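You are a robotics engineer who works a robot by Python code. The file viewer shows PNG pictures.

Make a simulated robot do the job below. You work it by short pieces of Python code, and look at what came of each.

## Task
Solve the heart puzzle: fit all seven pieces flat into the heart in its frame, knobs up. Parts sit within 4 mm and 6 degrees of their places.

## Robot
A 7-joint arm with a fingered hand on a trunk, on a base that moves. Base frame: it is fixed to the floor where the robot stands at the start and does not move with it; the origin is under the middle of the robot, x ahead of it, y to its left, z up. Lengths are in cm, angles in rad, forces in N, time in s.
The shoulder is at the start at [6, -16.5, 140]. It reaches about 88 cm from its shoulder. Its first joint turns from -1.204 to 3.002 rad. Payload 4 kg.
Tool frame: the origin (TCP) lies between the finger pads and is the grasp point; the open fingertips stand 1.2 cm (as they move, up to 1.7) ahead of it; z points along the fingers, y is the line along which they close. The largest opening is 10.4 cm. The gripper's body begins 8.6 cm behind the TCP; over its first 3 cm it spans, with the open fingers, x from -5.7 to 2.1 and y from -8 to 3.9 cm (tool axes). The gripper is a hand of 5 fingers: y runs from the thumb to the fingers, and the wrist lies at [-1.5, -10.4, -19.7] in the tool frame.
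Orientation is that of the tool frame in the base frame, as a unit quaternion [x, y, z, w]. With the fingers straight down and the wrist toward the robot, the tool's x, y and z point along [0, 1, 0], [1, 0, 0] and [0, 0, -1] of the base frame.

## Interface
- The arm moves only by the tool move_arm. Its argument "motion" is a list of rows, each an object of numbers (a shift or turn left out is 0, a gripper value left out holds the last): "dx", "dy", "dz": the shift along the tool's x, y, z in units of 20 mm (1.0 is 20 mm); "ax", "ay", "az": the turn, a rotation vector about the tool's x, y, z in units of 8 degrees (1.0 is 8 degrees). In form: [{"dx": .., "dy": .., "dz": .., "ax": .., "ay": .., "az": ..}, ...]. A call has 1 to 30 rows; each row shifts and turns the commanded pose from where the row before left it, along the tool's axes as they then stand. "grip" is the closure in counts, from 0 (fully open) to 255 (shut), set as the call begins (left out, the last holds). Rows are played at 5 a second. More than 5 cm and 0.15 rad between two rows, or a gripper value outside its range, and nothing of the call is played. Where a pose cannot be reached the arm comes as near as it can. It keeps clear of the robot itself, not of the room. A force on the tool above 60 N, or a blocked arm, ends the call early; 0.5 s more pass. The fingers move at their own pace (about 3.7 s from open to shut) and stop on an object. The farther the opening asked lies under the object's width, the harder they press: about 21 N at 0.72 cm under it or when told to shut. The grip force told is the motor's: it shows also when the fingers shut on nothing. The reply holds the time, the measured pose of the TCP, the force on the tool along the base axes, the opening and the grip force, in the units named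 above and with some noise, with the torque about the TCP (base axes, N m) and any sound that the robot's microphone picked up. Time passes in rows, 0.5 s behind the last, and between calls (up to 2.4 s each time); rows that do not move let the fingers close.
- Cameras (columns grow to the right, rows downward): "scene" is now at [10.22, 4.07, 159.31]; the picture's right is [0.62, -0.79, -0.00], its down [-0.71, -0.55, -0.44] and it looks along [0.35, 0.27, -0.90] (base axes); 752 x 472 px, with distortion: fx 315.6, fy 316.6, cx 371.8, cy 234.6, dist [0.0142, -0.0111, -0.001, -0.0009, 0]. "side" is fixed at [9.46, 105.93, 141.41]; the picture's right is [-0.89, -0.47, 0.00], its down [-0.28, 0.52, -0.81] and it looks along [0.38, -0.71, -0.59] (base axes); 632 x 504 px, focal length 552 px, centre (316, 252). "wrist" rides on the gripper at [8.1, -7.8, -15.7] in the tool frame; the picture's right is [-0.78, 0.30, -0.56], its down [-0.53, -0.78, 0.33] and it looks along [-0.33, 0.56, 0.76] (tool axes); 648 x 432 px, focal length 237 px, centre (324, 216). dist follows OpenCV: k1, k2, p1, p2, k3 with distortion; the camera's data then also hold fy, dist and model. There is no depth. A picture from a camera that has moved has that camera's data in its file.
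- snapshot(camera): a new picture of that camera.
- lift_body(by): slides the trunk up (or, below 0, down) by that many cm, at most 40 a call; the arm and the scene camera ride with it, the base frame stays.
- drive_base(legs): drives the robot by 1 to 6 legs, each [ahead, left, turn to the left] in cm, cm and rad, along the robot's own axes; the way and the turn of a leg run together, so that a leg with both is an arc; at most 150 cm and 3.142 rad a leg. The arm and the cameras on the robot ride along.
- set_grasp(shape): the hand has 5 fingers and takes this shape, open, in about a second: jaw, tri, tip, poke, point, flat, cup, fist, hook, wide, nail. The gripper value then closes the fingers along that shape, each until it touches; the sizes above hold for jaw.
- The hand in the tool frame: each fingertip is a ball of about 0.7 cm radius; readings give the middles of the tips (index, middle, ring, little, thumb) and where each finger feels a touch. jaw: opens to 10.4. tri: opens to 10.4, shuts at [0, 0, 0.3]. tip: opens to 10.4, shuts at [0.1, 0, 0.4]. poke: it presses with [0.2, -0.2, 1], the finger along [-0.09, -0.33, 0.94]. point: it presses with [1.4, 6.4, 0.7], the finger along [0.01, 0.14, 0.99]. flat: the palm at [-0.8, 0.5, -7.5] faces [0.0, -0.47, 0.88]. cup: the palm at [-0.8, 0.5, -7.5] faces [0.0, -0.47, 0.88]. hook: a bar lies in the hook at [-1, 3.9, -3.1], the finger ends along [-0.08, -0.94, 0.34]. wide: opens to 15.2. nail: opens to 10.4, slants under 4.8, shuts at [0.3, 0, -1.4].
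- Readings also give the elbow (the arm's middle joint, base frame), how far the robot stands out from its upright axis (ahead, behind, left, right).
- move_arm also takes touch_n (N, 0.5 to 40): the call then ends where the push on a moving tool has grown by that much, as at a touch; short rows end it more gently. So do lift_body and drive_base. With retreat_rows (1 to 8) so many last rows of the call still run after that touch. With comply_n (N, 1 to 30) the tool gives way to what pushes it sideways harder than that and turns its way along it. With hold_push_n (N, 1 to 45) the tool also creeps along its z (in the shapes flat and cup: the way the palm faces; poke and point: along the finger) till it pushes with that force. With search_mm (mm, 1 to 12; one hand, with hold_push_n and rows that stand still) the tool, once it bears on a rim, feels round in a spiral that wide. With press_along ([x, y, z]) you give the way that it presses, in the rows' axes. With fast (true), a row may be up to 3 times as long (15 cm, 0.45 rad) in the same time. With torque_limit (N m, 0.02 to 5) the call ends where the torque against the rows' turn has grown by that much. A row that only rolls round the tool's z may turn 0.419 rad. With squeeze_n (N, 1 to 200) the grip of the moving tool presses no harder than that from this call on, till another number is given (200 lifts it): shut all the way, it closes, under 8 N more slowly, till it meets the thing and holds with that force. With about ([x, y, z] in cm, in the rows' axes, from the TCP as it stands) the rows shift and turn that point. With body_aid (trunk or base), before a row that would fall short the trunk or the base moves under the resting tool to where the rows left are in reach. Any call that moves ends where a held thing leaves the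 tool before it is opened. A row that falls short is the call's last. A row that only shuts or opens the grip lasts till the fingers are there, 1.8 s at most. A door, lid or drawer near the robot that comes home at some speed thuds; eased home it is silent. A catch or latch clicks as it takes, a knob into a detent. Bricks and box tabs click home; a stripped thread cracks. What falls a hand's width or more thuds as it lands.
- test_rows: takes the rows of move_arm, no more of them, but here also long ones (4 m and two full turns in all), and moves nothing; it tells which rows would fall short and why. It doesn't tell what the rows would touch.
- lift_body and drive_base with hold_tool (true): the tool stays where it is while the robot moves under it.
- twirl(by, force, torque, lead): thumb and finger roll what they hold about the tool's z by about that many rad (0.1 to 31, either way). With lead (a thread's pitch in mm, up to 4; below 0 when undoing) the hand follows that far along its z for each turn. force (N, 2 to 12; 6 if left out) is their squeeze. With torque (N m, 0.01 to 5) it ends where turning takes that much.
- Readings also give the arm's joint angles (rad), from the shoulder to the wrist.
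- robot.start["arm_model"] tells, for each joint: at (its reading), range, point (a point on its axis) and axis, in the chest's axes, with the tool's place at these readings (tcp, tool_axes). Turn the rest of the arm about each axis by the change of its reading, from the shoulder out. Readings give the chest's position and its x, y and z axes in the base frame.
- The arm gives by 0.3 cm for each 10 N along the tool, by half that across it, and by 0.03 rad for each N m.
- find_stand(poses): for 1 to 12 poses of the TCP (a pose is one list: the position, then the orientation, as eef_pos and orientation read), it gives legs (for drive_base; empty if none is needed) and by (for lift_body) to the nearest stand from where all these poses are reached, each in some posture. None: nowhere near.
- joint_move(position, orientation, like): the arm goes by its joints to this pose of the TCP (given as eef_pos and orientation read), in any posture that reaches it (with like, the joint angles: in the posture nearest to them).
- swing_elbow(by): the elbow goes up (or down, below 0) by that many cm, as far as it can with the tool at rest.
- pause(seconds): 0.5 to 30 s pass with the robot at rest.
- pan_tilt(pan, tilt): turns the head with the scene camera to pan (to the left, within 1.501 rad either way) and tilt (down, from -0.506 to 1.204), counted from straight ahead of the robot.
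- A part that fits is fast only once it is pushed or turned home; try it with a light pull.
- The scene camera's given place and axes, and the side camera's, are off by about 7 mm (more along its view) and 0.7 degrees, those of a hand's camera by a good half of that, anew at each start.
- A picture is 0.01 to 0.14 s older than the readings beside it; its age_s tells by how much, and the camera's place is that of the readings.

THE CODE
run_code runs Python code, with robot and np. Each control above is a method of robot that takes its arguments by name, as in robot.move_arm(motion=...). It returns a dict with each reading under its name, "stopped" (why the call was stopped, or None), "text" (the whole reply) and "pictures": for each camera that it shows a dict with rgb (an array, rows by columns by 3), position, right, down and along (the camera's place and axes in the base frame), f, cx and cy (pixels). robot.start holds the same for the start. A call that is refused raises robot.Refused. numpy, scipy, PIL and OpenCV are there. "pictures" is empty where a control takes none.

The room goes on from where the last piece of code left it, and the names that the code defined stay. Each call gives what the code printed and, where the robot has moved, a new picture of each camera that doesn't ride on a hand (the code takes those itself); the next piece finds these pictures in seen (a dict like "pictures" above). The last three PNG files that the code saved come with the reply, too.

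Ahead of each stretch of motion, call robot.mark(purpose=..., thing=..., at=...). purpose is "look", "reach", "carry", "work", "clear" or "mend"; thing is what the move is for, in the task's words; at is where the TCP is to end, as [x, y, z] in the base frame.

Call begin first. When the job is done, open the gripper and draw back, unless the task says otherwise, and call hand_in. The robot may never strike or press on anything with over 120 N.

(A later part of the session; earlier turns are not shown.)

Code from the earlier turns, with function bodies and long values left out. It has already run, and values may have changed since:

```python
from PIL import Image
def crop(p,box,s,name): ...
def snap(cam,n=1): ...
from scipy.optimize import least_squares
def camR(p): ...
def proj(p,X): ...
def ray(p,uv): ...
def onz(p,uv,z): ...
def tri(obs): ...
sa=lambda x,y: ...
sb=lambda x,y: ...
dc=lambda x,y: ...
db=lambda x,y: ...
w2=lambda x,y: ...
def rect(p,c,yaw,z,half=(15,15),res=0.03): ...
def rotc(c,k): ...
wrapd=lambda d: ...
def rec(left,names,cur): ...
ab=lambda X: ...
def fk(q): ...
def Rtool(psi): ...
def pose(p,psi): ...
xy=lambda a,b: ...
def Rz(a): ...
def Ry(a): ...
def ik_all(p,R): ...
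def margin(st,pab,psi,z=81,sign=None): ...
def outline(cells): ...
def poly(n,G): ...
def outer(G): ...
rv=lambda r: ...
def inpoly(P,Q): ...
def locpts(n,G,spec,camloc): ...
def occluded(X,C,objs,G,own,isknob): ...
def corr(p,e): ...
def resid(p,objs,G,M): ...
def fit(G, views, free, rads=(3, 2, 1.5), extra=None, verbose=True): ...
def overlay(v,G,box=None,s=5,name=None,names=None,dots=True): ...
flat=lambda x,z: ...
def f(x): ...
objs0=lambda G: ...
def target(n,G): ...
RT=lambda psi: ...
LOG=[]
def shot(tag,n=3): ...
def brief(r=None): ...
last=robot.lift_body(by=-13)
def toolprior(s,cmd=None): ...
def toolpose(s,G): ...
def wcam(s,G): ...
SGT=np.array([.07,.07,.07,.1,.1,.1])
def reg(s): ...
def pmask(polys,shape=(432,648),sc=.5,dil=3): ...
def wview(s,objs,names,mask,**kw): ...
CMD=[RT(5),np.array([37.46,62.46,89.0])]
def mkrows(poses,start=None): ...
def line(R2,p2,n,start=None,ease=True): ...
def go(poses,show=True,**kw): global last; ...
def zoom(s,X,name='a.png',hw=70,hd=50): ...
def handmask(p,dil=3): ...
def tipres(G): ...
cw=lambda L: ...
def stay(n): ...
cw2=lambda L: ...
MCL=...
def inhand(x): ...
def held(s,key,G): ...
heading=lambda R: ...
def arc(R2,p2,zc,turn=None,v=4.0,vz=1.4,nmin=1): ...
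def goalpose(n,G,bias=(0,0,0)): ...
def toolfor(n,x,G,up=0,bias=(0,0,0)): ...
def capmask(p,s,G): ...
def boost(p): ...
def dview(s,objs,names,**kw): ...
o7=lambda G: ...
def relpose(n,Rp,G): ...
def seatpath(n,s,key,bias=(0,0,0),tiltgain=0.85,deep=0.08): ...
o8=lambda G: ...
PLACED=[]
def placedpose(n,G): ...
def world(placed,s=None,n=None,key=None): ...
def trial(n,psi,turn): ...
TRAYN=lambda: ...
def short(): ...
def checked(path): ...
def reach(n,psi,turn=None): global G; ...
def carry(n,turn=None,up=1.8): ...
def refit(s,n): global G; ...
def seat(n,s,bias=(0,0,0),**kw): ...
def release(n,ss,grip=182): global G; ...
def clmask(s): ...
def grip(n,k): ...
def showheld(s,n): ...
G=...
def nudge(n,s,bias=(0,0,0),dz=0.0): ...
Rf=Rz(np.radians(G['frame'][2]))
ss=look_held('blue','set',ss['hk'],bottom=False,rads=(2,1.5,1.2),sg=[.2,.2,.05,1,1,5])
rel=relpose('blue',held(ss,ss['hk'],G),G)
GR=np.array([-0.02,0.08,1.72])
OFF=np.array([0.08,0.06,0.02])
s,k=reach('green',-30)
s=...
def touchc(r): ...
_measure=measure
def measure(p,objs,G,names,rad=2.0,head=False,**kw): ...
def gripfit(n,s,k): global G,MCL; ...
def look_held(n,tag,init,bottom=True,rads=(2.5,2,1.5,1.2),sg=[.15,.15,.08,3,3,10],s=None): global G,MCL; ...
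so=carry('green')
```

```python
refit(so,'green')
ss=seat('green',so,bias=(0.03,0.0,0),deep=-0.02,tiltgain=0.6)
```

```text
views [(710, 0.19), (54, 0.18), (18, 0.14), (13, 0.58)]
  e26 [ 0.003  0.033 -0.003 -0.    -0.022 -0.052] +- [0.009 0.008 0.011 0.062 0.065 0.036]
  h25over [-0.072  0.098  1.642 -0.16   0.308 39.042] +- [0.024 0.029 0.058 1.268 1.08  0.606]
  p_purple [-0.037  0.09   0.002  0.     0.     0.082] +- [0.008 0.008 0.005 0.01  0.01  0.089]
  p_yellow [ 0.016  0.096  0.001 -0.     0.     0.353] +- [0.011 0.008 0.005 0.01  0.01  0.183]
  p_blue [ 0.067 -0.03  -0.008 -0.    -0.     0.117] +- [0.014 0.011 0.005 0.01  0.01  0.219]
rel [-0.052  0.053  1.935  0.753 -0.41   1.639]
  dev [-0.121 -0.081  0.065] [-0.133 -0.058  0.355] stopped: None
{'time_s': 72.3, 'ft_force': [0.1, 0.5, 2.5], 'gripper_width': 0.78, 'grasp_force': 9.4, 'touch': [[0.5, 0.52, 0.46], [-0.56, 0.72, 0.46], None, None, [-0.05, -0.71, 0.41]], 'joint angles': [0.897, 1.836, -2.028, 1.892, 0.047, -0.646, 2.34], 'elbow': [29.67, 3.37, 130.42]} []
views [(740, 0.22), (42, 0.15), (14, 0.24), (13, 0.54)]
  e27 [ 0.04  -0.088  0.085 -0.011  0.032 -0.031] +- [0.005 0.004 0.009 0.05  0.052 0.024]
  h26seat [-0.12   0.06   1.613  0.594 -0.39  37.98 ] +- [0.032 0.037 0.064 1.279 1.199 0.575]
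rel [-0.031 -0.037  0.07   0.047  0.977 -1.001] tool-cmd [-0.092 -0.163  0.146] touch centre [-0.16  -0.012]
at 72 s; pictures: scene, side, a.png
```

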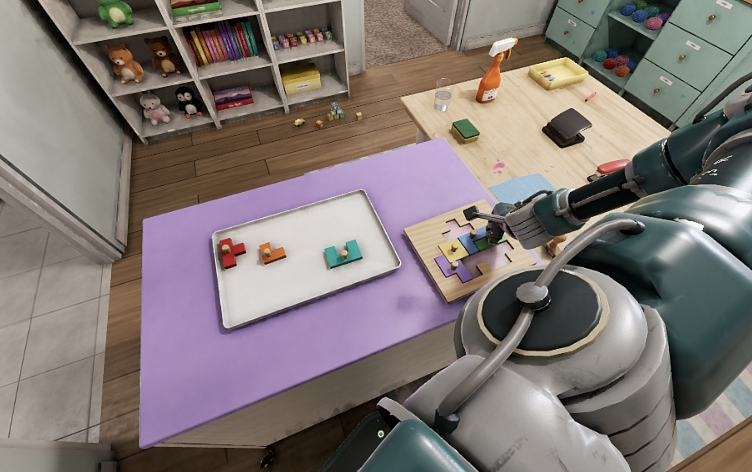

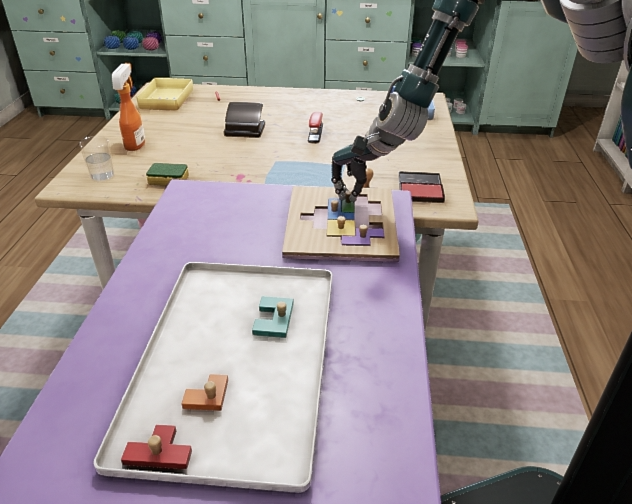

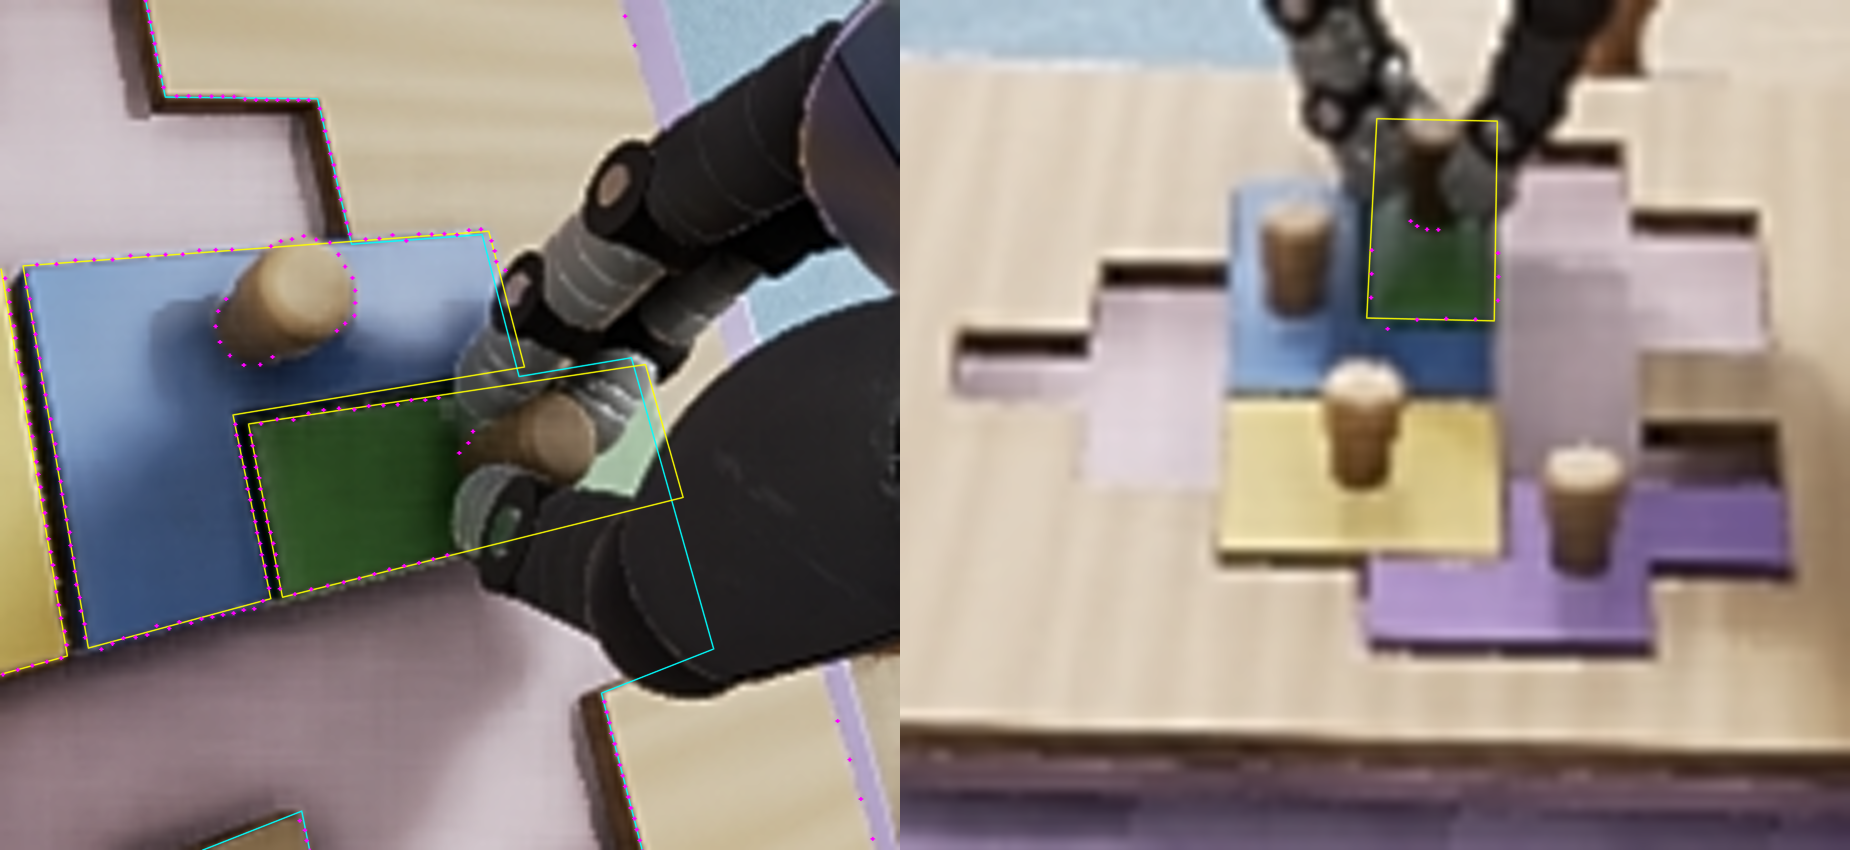

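```python
go([(Rz(np.radians(0.5))@CMD[0],CMD[1]+Rf@[0.11,0.0,0.07])],show=False); short()
ss=look_held('green','set',ss['hk'],bottom=False,rads=(2,1.5,1.2),sg=[.2,.2,.05,1,1,5])
rel=relpose('green',held(ss,ss['hk'],G),G)
if abs(rel[5])<1.5 and abs(rel[:3]).max()<0.16:
    sr=release('green',ss)
    for psi in (60,80,100): trial('teal',psi,-176)
    trial('red',-20,91); trial('orange',15,-90)
```

```text
dev [-0.031 -0.097  0.135] [-0.133 -0.059 -0.145] stopped: None
{'time_s': 72.9, 'ft_force': [0.6, -0.6, -1.5], 'gripper_width': 0.78, 'grasp_force': 9.9, 'touch': [[0.47, 0.5, 0.43], [-0.49, 0.79, 0.4], None, None, [-0.07, -0.56, 0.27]], 'joint angles': [0.895, 1.838, -2.025, 1.892, 0.051, -0.646, 2.337], 'elbow': [29.66, 3.59, 130.6]} []
views [(718, 0.19), (31, 0.12), (15, 0.08), (13, 0.43)]
  e28 [-0.077 -0.04  -0.019 -0.075 -0.047 -0.09 ] +- [0.005 0.004 0.008 0.054 0.052 0.023]
  h27set [-0.114  0.054  1.611  0.643 -0.477 38.162] +- [0.027 0.032 0.043 0.854 0.851 0.637]
rel [ 0.088 -0.033  0.099 -0.114  1.063 -0.841] tool-cmd [-0.084 -0.16   0.104] touch centre [-0.224  0.06 ]
  dev [-0.141 -0.137  0.095] [-0.133 -0.059 -0.145] stopped: None
{'time_s': 74.9, 'ft_force': [-0.2, 0.7, -0.2], 'gripper_width': 3.0, 'grasp_force': 0.0, 'touch': None, 'joint angles': [0.895, 1.834, -2.025, 1.888, 0.052, -0.646, 2.337], 'elbow': [29.74, 3.64, 130.74]} []
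views [(773, 0.18), (175, 0.29)]
  e29 [ 0.024  0.01  -0.041 -0.042  0.117 -0.103] +- [0.007 0.006 0.01  0.054 0.057 0.028]
  p_purple [-0.01   0.099  0.004  0.     0.     0.042] +- [0.007 0.007 0.005 0.01  0.01  0.094]
  p_yellow [ 0.027  0.098  0.004 -0.     0.     0.386] +- [0.007 0.007 0.005 0.01  0.01  0.135]
  p_blue [ 0.07  -0.029 -0.007 -0.    -0.     0.272] +- [0.011 0.01  0.005 0.01  0.01  0.182]
  p_green [ 0.036 -0.052 -0.003  0.     0.    -1.413] +- [0.013 0.017 0.019 0.01  0.01  0.332]
teal 60 -176 every row is in reach

teal 80 -176 every row is in reach

teal 100 -176 every row is in reach

red -20 91 every row is in reach

orange 15 -90 every row is in reach
at 75 s; pictures: scene, side, a.png, c.png
```

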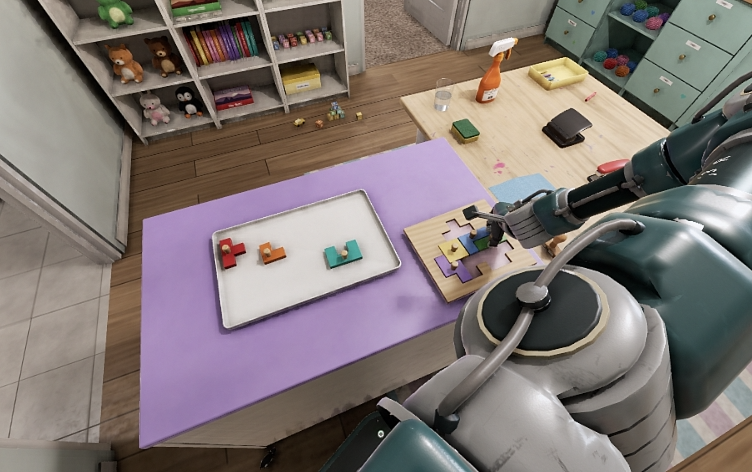

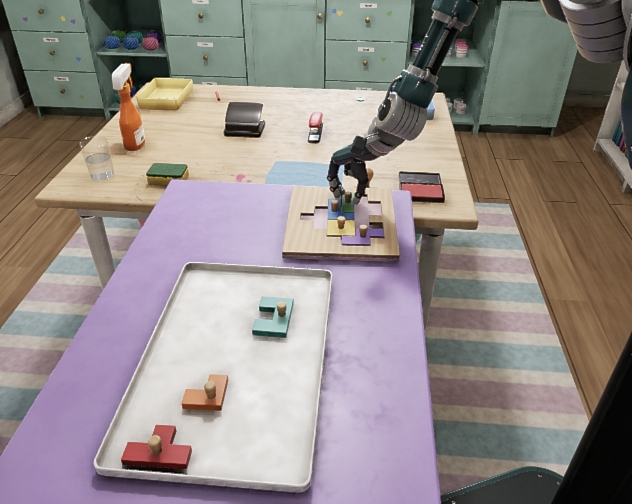

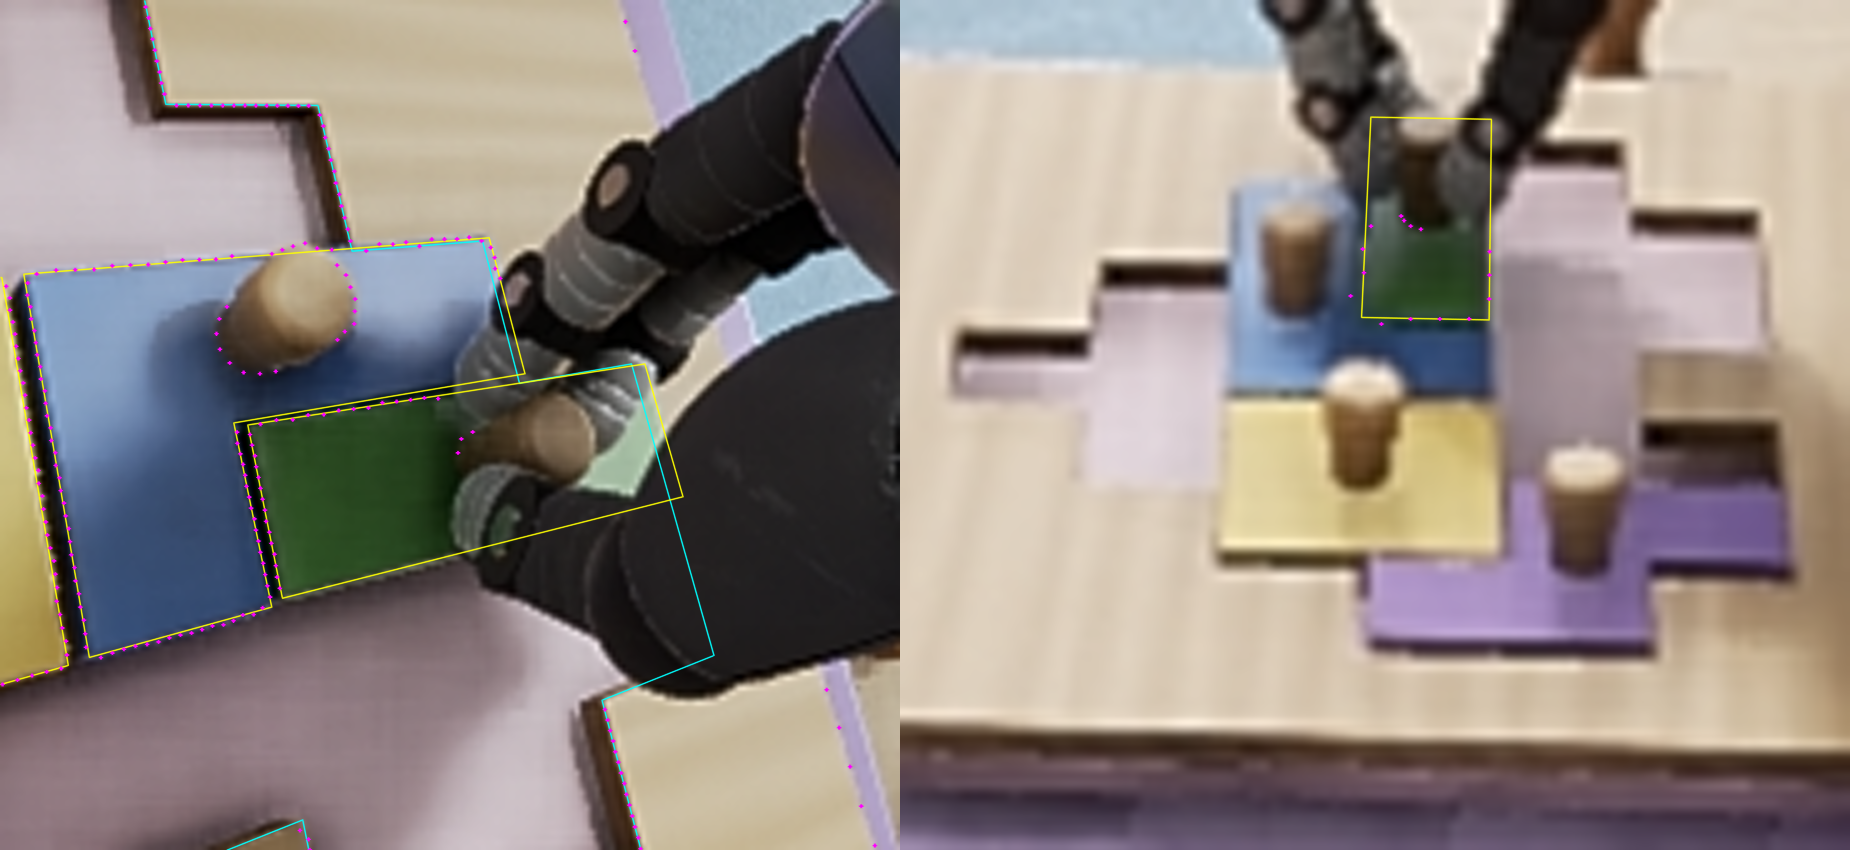

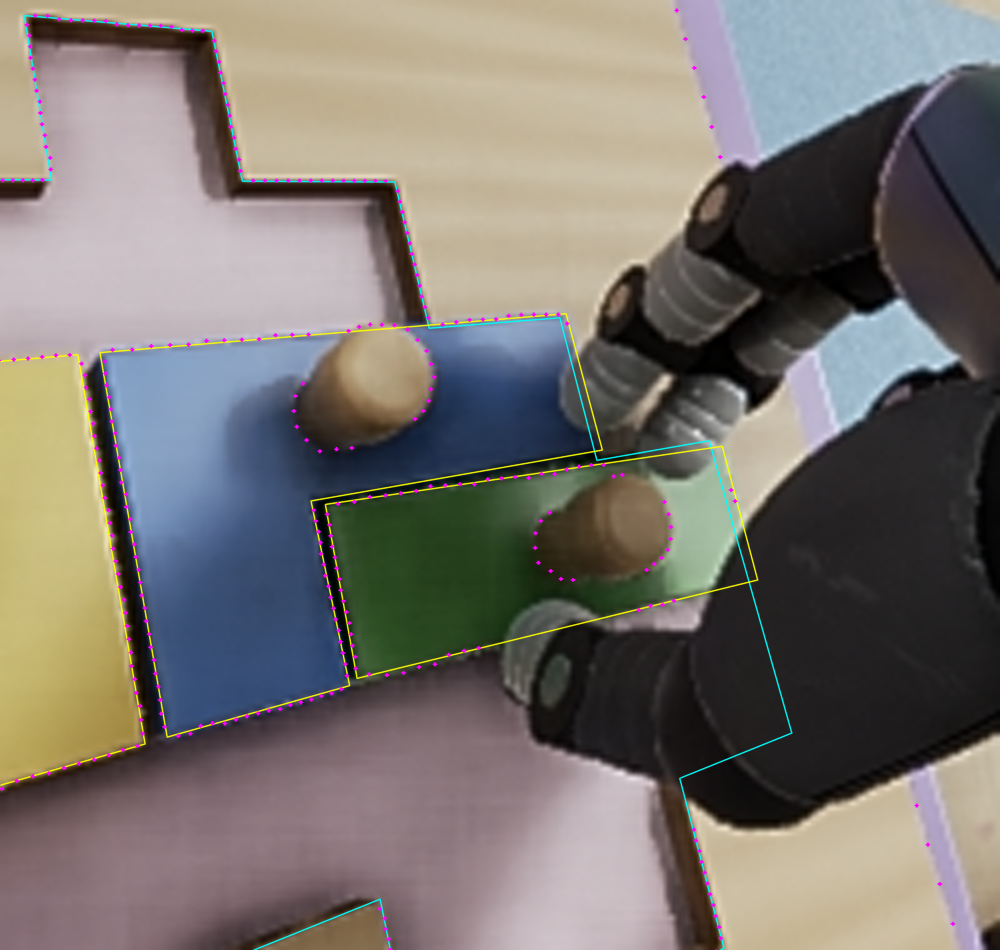

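```python
def trial2(n,psi,turn):
    save=list(CMD); R=RT(psi); p=objs0(G)[n][1]-R@GR-OFF
    a=arc(R,p,87,vz=1.3); CMD[:]=a[-1]
    pl=goalpose(n,G)[1]+[0,0,1.7]; b=arc(RT(psi+turn),pl+[0,0,1.8],87.7,turn=turn); CMD[:]=save
    sub=lambda L,k:[L[i] for i in np.linspace(1,len(L)-1,k).round().astype(int)]
    t=robot.test_rows(motion=mkrows(sub(a,12)+sub(b,16)+[(RT(psi+turn),pl)]))['text']; print(n,psi,turn,len(a),len(b),t.split('fingertips')[0].strip()); return t.startswith('every')
ok=[trial2('teal',80,t) for t in(-170,-176,-184)]
OFF=np.array([-0.05,0.05,0.08])
if all(ok):
    s,k=reach('teal',80)
    if not last['stopped'] and np.abs(k-GR).max()<0.25: s=grip('teal',k)
```

```text
teal 80 -170 23 28 every row is in reach
teal 80 -176 23 29 every row is in reach
teal 80 -184 23 30 every row is in reach
  dev [ 0.059 -0.075  0.031] [-0.257  0.198  0.018] stopped: None
{'time_s': 81.1, 'ft_force': [0.4, 0.2, -1.0], 'gripper_width': 3.0, 'grasp_force': 0.1, 'touch': None, 'joint angles': [0.358, 1.234, -0.88, 1.66, 1.775, -0.675, -1.019], 'elbow': [36.72, 12.94, 115.7]} []
views [(261, 0.19)]
  e30 [-0.06  -0.033  0.062 -0.028  0.028  0.031] +- [0.018 0.019 0.05  0.088 0.133 0.048]
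knob in tool [-0.054  0.27   1.725] tool-cmd [-0.026 -0.137  0.086]
  dev [ 0.059 -0.095  0.041] [-0.257  0.198  0.018] stopped: None
{'time_s': 82.8, 'ft_force': [0.5, -0.3, 0.0], 'gripper_width': 0.85, 'grasp_force': 6.9, 'touch': [[0.46, 0.39, 0.54], [-0.57, 0.73, 0.34], None, None, [-0.02, -0.77, 0.29]], 'joint angles': [0.358, 1.236, -0.88, 1.66, 1.775, -0.675, -1.019], 'elbow': [36.46, 13.19, 115.47]} []
touch centre [-0.247 -0.071]
views [(121, 0.21), (14, 0.26)]
  hg_teal [ -0.202  -0.053   1.73    3.223   0.001 -83.963] +- [0.021 0.013 0.042 0.487 0.435 0.236]
at 83 s; pictures: scene, side, a.png, b.png
```

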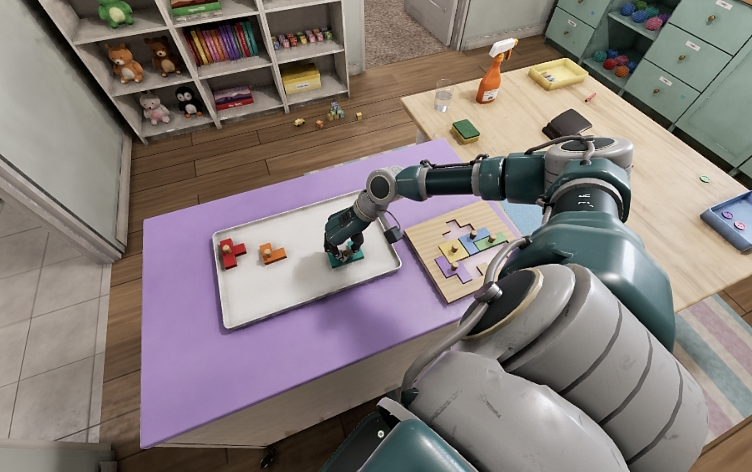

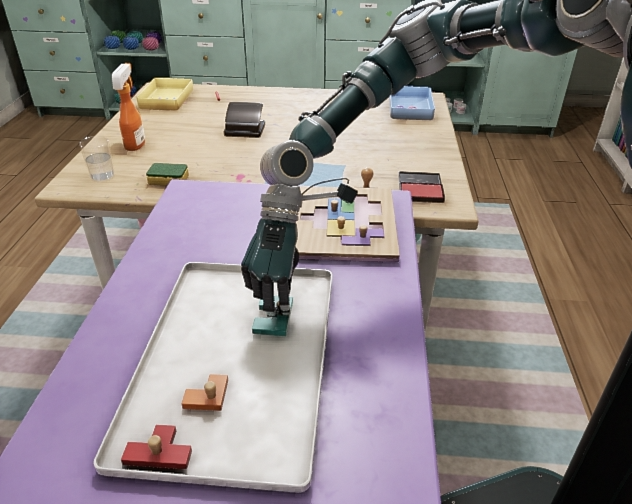

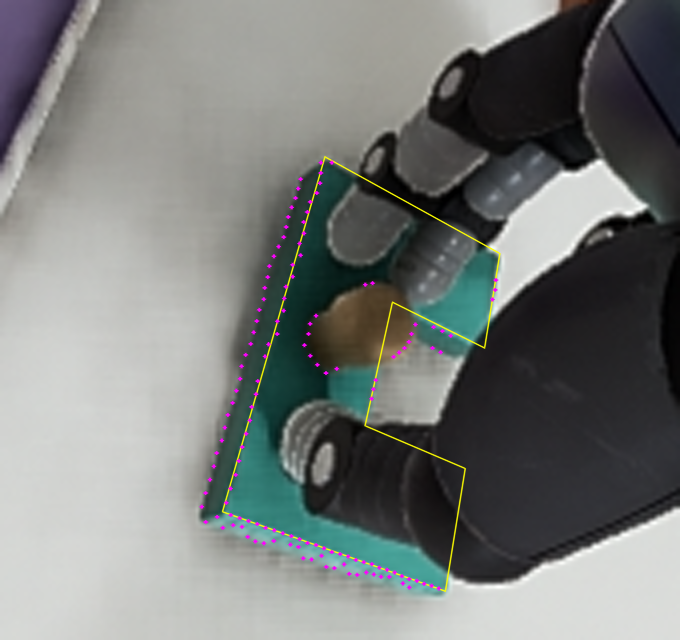

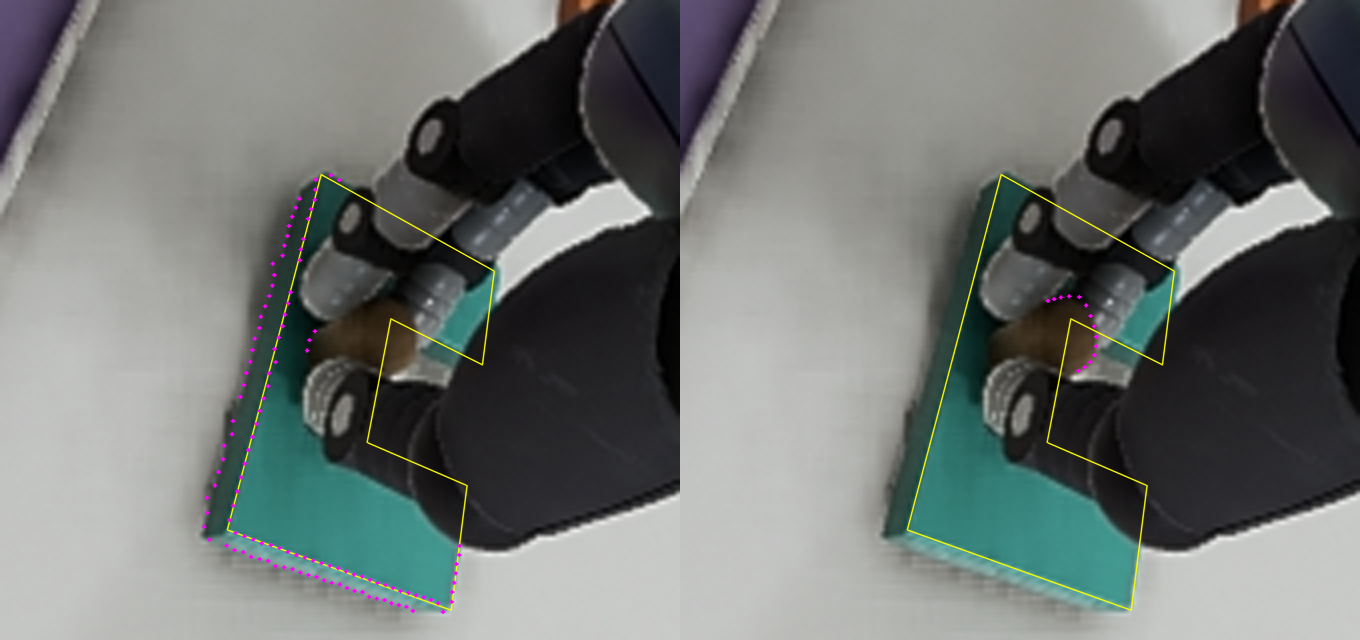

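```python
OFFP=np.array([-0.04,-0.1,0.12])
so=carry('teal',turn=-176,up=1.9)
refit(so,'teal'); showheld(so,'teal')
```

```text
dev [-0.15   0.088  0.051] [ 0.224 -0.041  0.354] stopped: None
{'time_s': 89.0, 'ft_force': [-0.4, 0.1, -0.7], 'gripper_width': 0.65, 'grasp_force': 6.6, 'touch': [[0.52, 0.43, 0.43], [-0.54, 0.7, 0.47], None, None, [0.04, -0.78, 0.37]], 'joint angles': [0.538, 1.665, -1.477, 2.032, 0.801, -1.333, 2.81], 'elbow': [34.39, 6.97, 127.83]} []
views [(677, 0.22), (125, 0.11), (42, 0.19), (13, 0.55)]
  e32 [-0.007 -0.051  0.01  -0.013  0.014 -0.075] +- [0.007 0.006 0.011 0.06  0.062 0.031]
  h31over [ -0.155  -0.129   1.704  -0.438   0.773 -82.967] +- [0.016 0.013 0.035 0.399 0.437 0.218]
rel [ 0.031  0.164  1.827 -1.931 -0.633  1.253] tool-cmd [-0.1   -0.032  0.003] touch centre [-0.166 -0.074]
views [(676, 0.15), (125, 0.11), (41, 0.21), (11, 0.6)]
  e32 [-0.014 -0.063  0.015  0.037  0.009 -0.042] +- [0.009 0.009 0.012 0.061 0.062 0.041]
  h31over [ -0.15   -0.137   1.691  -0.672   0.861 -82.862] +- [0.017 0.013 0.037 0.392 0.446 0.214]
  p_purple [-0.04   0.079  0.004  0.     0.     0.256] +- [0.009 0.011 0.005 0.01  0.01  0.144]
  p_yellow [ 0.015  0.073  0.004 -0.     0.     0.379] +- [0.011 0.011 0.005 0.01  0.01  0.242]
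  p_blue [ 0.062 -0.02  -0.007 -0.    -0.     0.243] +- [0.013 0.011 0.005 0.01  0.01  0.196]
  p_green [ 0.018 -0.062 -0.003  0.     0.    -0.938] +- [0.013 0.018 0.005 0.01  0.01  0.234]
rel [ 0.025  0.165  1.844 -2.131 -0.719  1.391]
at 89 s; pictures: scene, side, a.png
```

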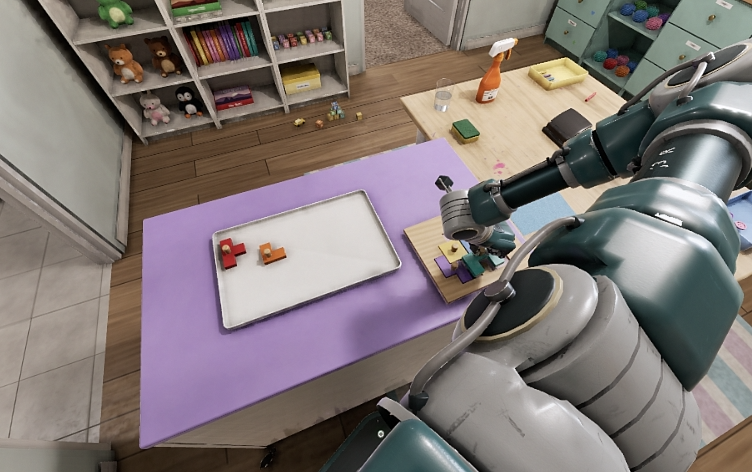

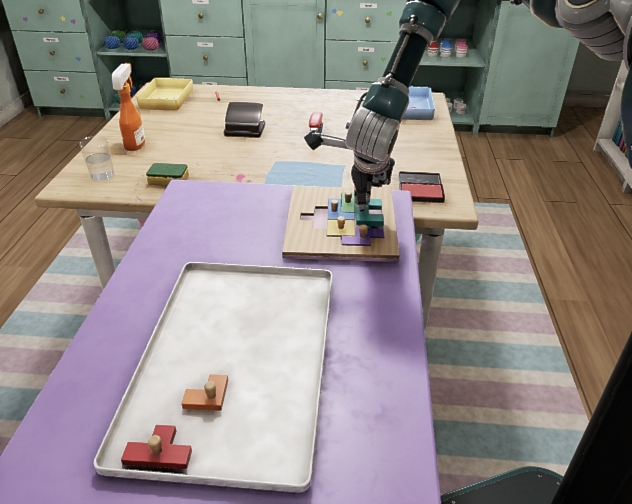

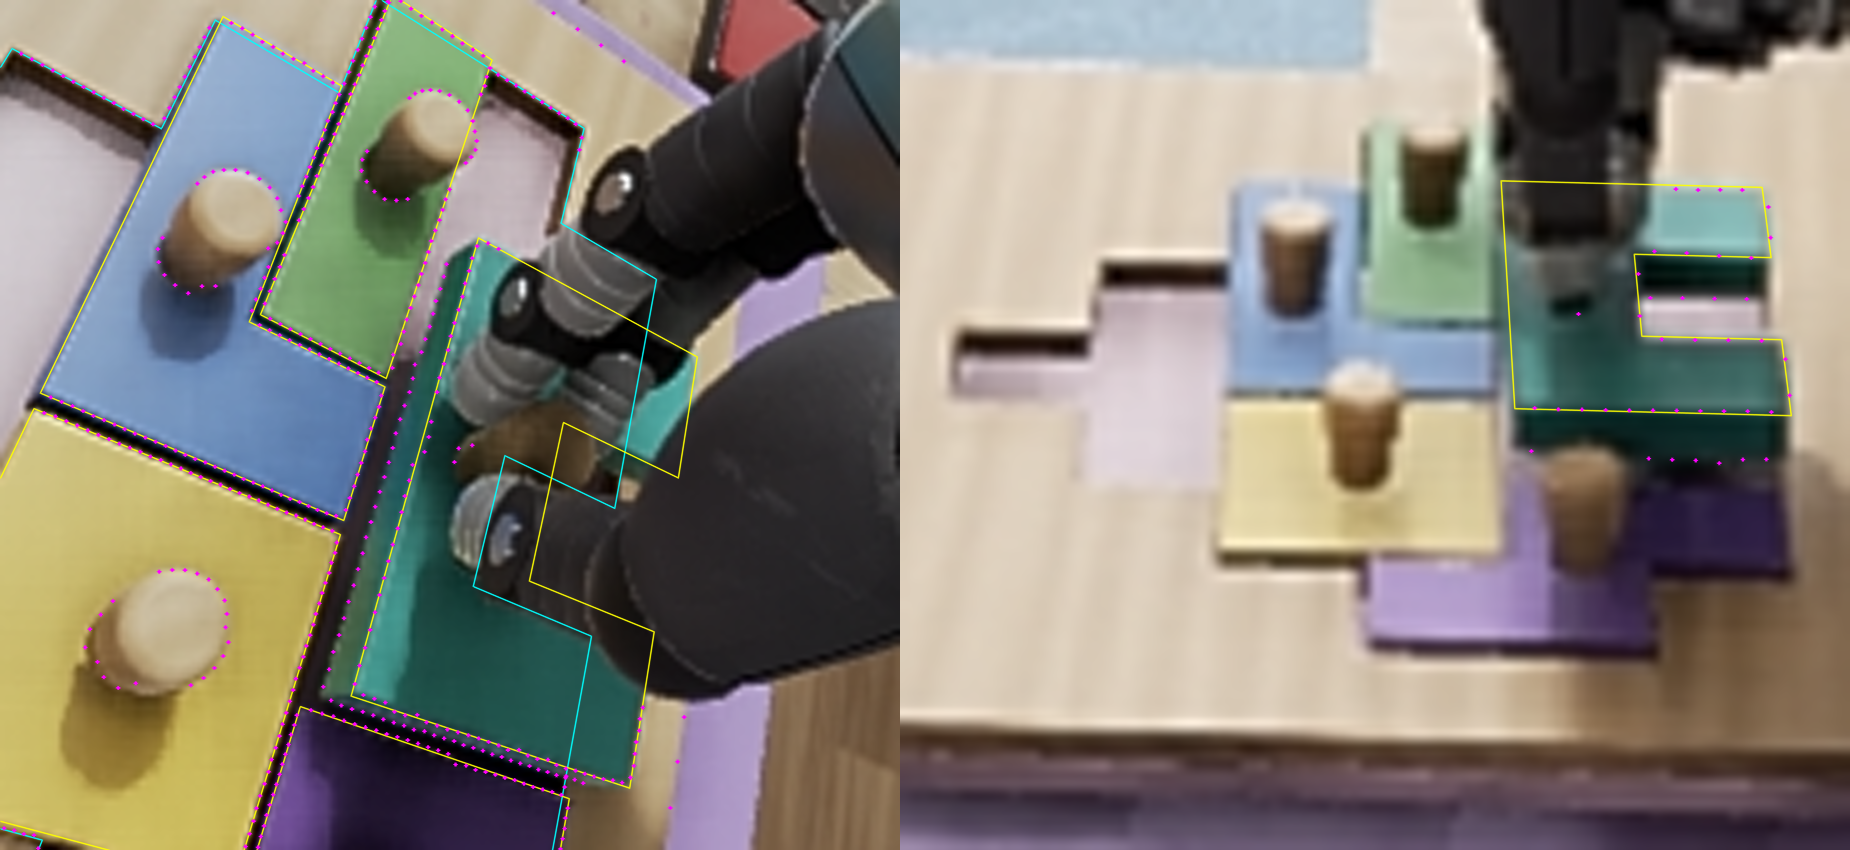

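```python
ss=seat('teal',so,bias=(0.025,0.025,0),deep=-0.02,tiltgain=0.9)
```

```text
dev [-0.008 -0.007  0.061] [ 0.138  0.047 -0.134] stopped: None
{'time_s': 91.2, 'ft_force': [-0.5, 0.7, -0.2], 'gripper_width': 0.65, 'grasp_force': 7.3, 'touch': [[0.4, 0.4, 0.36], [-0.61, 0.61, 0.36], None, None, [0.01, -0.73, 0.33]], 'joint angles': [0.527, 1.634, -1.484, 1.965, 0.84, -1.281, 2.796], 'elbow': [34.46, 7.48, 127.17]} []
views [(778, 0.17), (69, 0.2), (29, 0.21), (13, 0.46)]
  e33 [-0.024 -0.099 -0.005  0.005 -0.033 -0.029] +- [0.004 0.004 0.009 0.054 0.055 0.026]
  h32seat [ -0.134  -0.083   1.688  -0.258  -0.063 -83.887] +- [0.026 0.018 0.05  0.532 0.609 0.316]
rel [ 0.108 -0.126  0.019  0.227  0.928 -1.427] tool-cmd [ 0.001 -0.098  0.004] touch centre [-0.262 -0.109]
at 91 s; pictures: scene, side, a.png
```

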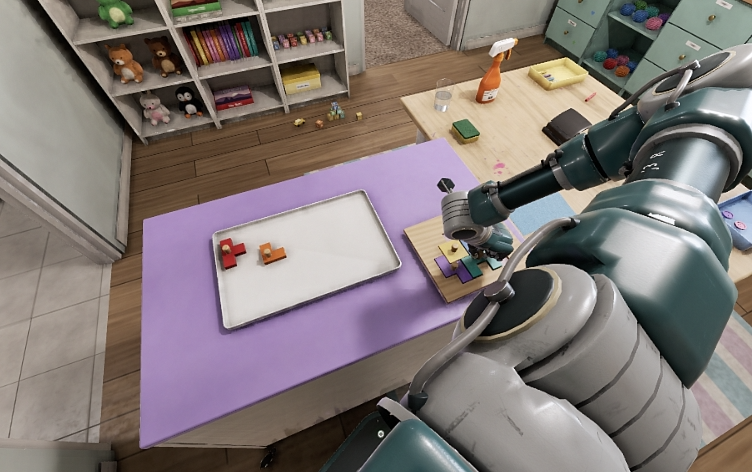

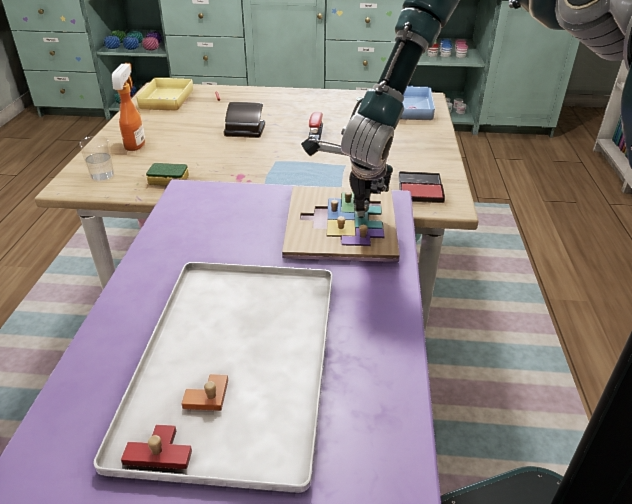

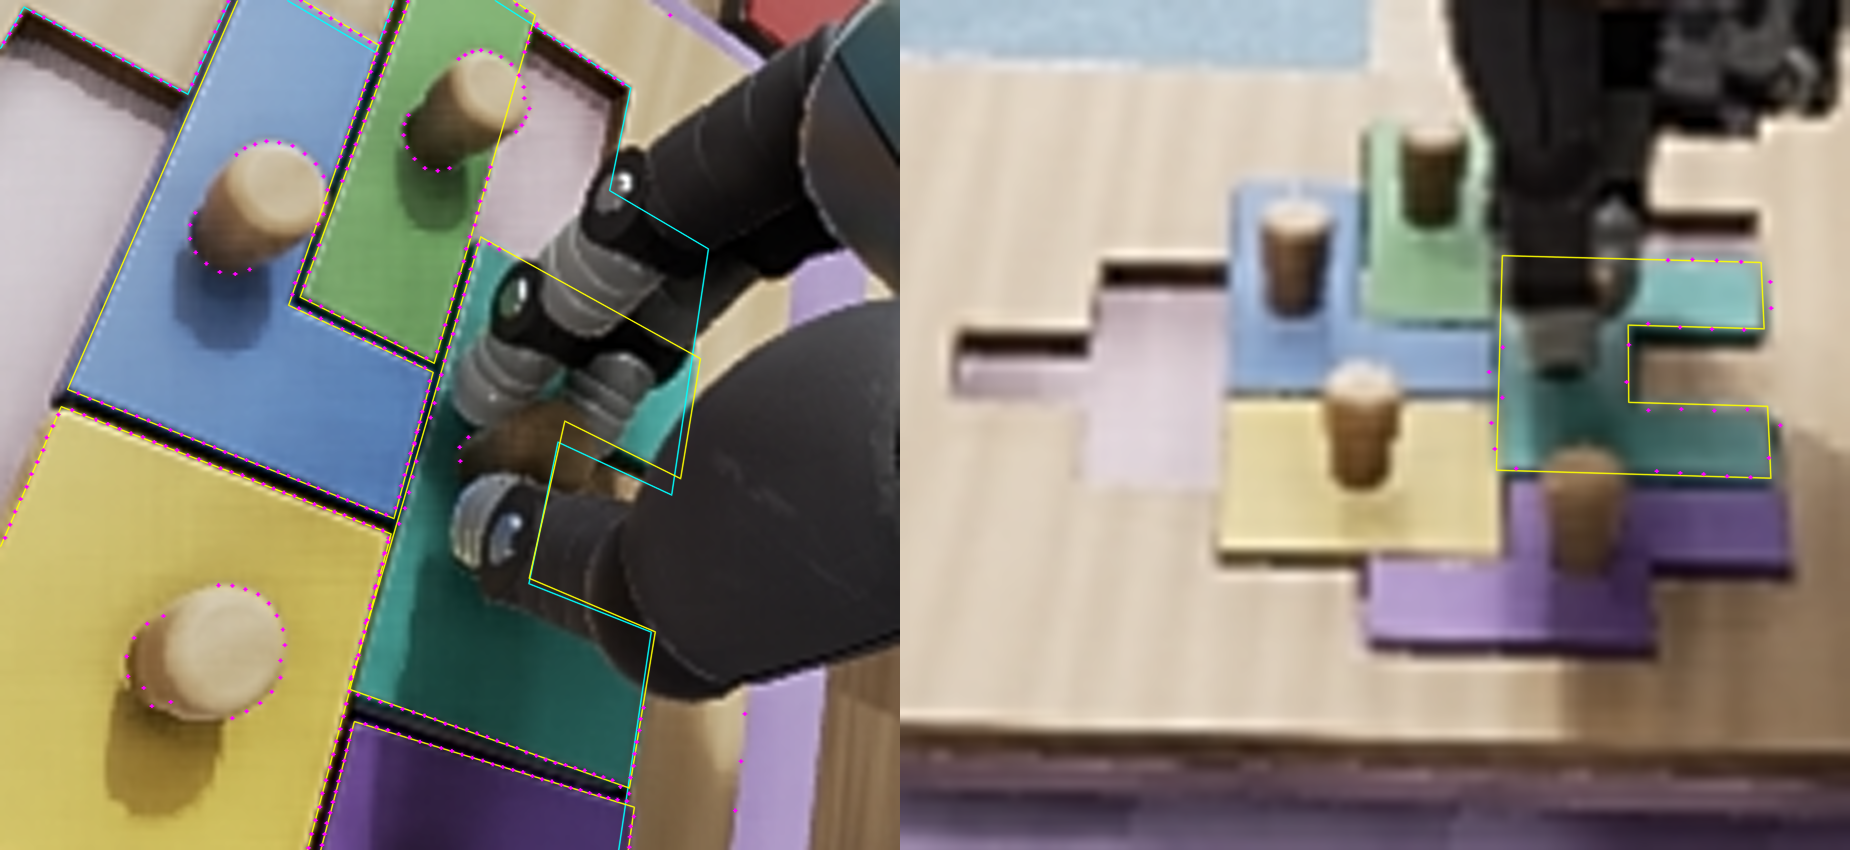

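```python
go([(Rz(np.radians(0.9))@CMD[0],CMD[1]+Rf@[-0.06,0.17,0.04])],show=False); short()
ss=look_held('teal','set',ss['hk'],bottom=False,rads=(2,1.5,1.2),sg=[.2,.2,.05,1,1,5])
rel=relpose('teal',held(ss,ss['hk'],G),G)
if abs(rel[5])<1.5 and abs(rel[:3]).max()<0.16 and rel[1]>-0.04:
    sr=release('teal',ss)
    for psi in (0,10,20): trial2('orange',psi,-90)
    trial2('red',-20,91)
```

```text
dev [ 0.038 -0.026 -0.029] [0.11  0.276 0.02 ] stopped: None
{'time_s': 91.9, 'ft_force': [0.6, 0.1, -0.6], 'gripper_width': 0.65, 'grasp_force': 6.8, 'touch': [[0.54, 0.38, 0.35], [-0.49, 0.72, 0.34], None, None, [-0.05, -0.76, 0.35]], 'joint angles': [0.525, 1.635, -1.484, 1.974, 0.827, -1.281, 2.793], 'elbow': [34.46, 7.48, 127.17]} []
views [(771, 0.16), (69, 0.1), (30, 0.21), (11, 0.16)]
  e34 [ 0.026 -0.034  0.004  0.035 -0.067 -0.059] +- [0.004 0.005 0.009 0.053 0.054 0.028]
  h33set [ -0.152  -0.083   1.698  -0.424   0.83  -83.018] +- [0.019 0.014 0.034 0.467 0.482 0.263]
rel [ 0.06   0.067  0.053 -0.049  0.143  0.456] tool-cmd [ 0.024 -0.062  0.008] touch centre [-0.175 -0.062]
  dev [ 0.038 -0.026 -0.019] [0.11  0.276 0.02 ] stopped: None
{'time_s': 93.6, 'ft_force': [0.5, -0.1, 0.7], 'gripper_width': 2.95, 'grasp_force': 0.1, 'touch': None, 'joint angles': [0.525, 1.635, -1.484, 1.974, 0.827, -1.281, 2.793], 'elbow': [34.46, 7.48, 127.17]} []
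views [(856, 0.16), (200, 0.31)]
  e35 [ 0.039 -0.038  0.003  0.024 -0.05  -0.026] +- [0.007 0.008 0.011 0.057 0.056 0.04 ]
  p_purple [-0.047  0.075  0.004  0.001  0.     0.131] +- [0.009 0.01  0.005 0.01  0.01  0.121]
  p_yellow [ 0.026  0.109  0.007 -0.001  0.     0.266] +- [0.008 0.009 0.005 0.01  0.01  0.175]
  p_blue [ 0.063 -0.026 -0.008 -0.    -0.001  0.228] +- [0.012 0.01  0.005 0.01  0.01  0.181]
  p_green [ 0.027 -0.068 -0.003  0.001 -0.    -0.92 ] +- [0.012 0.016 0.005 0.01  0.01  0.216]
  p_teal [ 0.048  0.088  0.005  0.    -0.     0.141] +- [0.015 0.013 0.018 0.01  0.01  0.196]
orange 0 -90 21 21 every row is in reach
orange 10 -90 21 21 every row is in reach
orange 20 -90 23 21 every row is in reach
red -20 91 23 22 every row is in reach
at 94 s; pictures: scene, side, a.png, c.png
```

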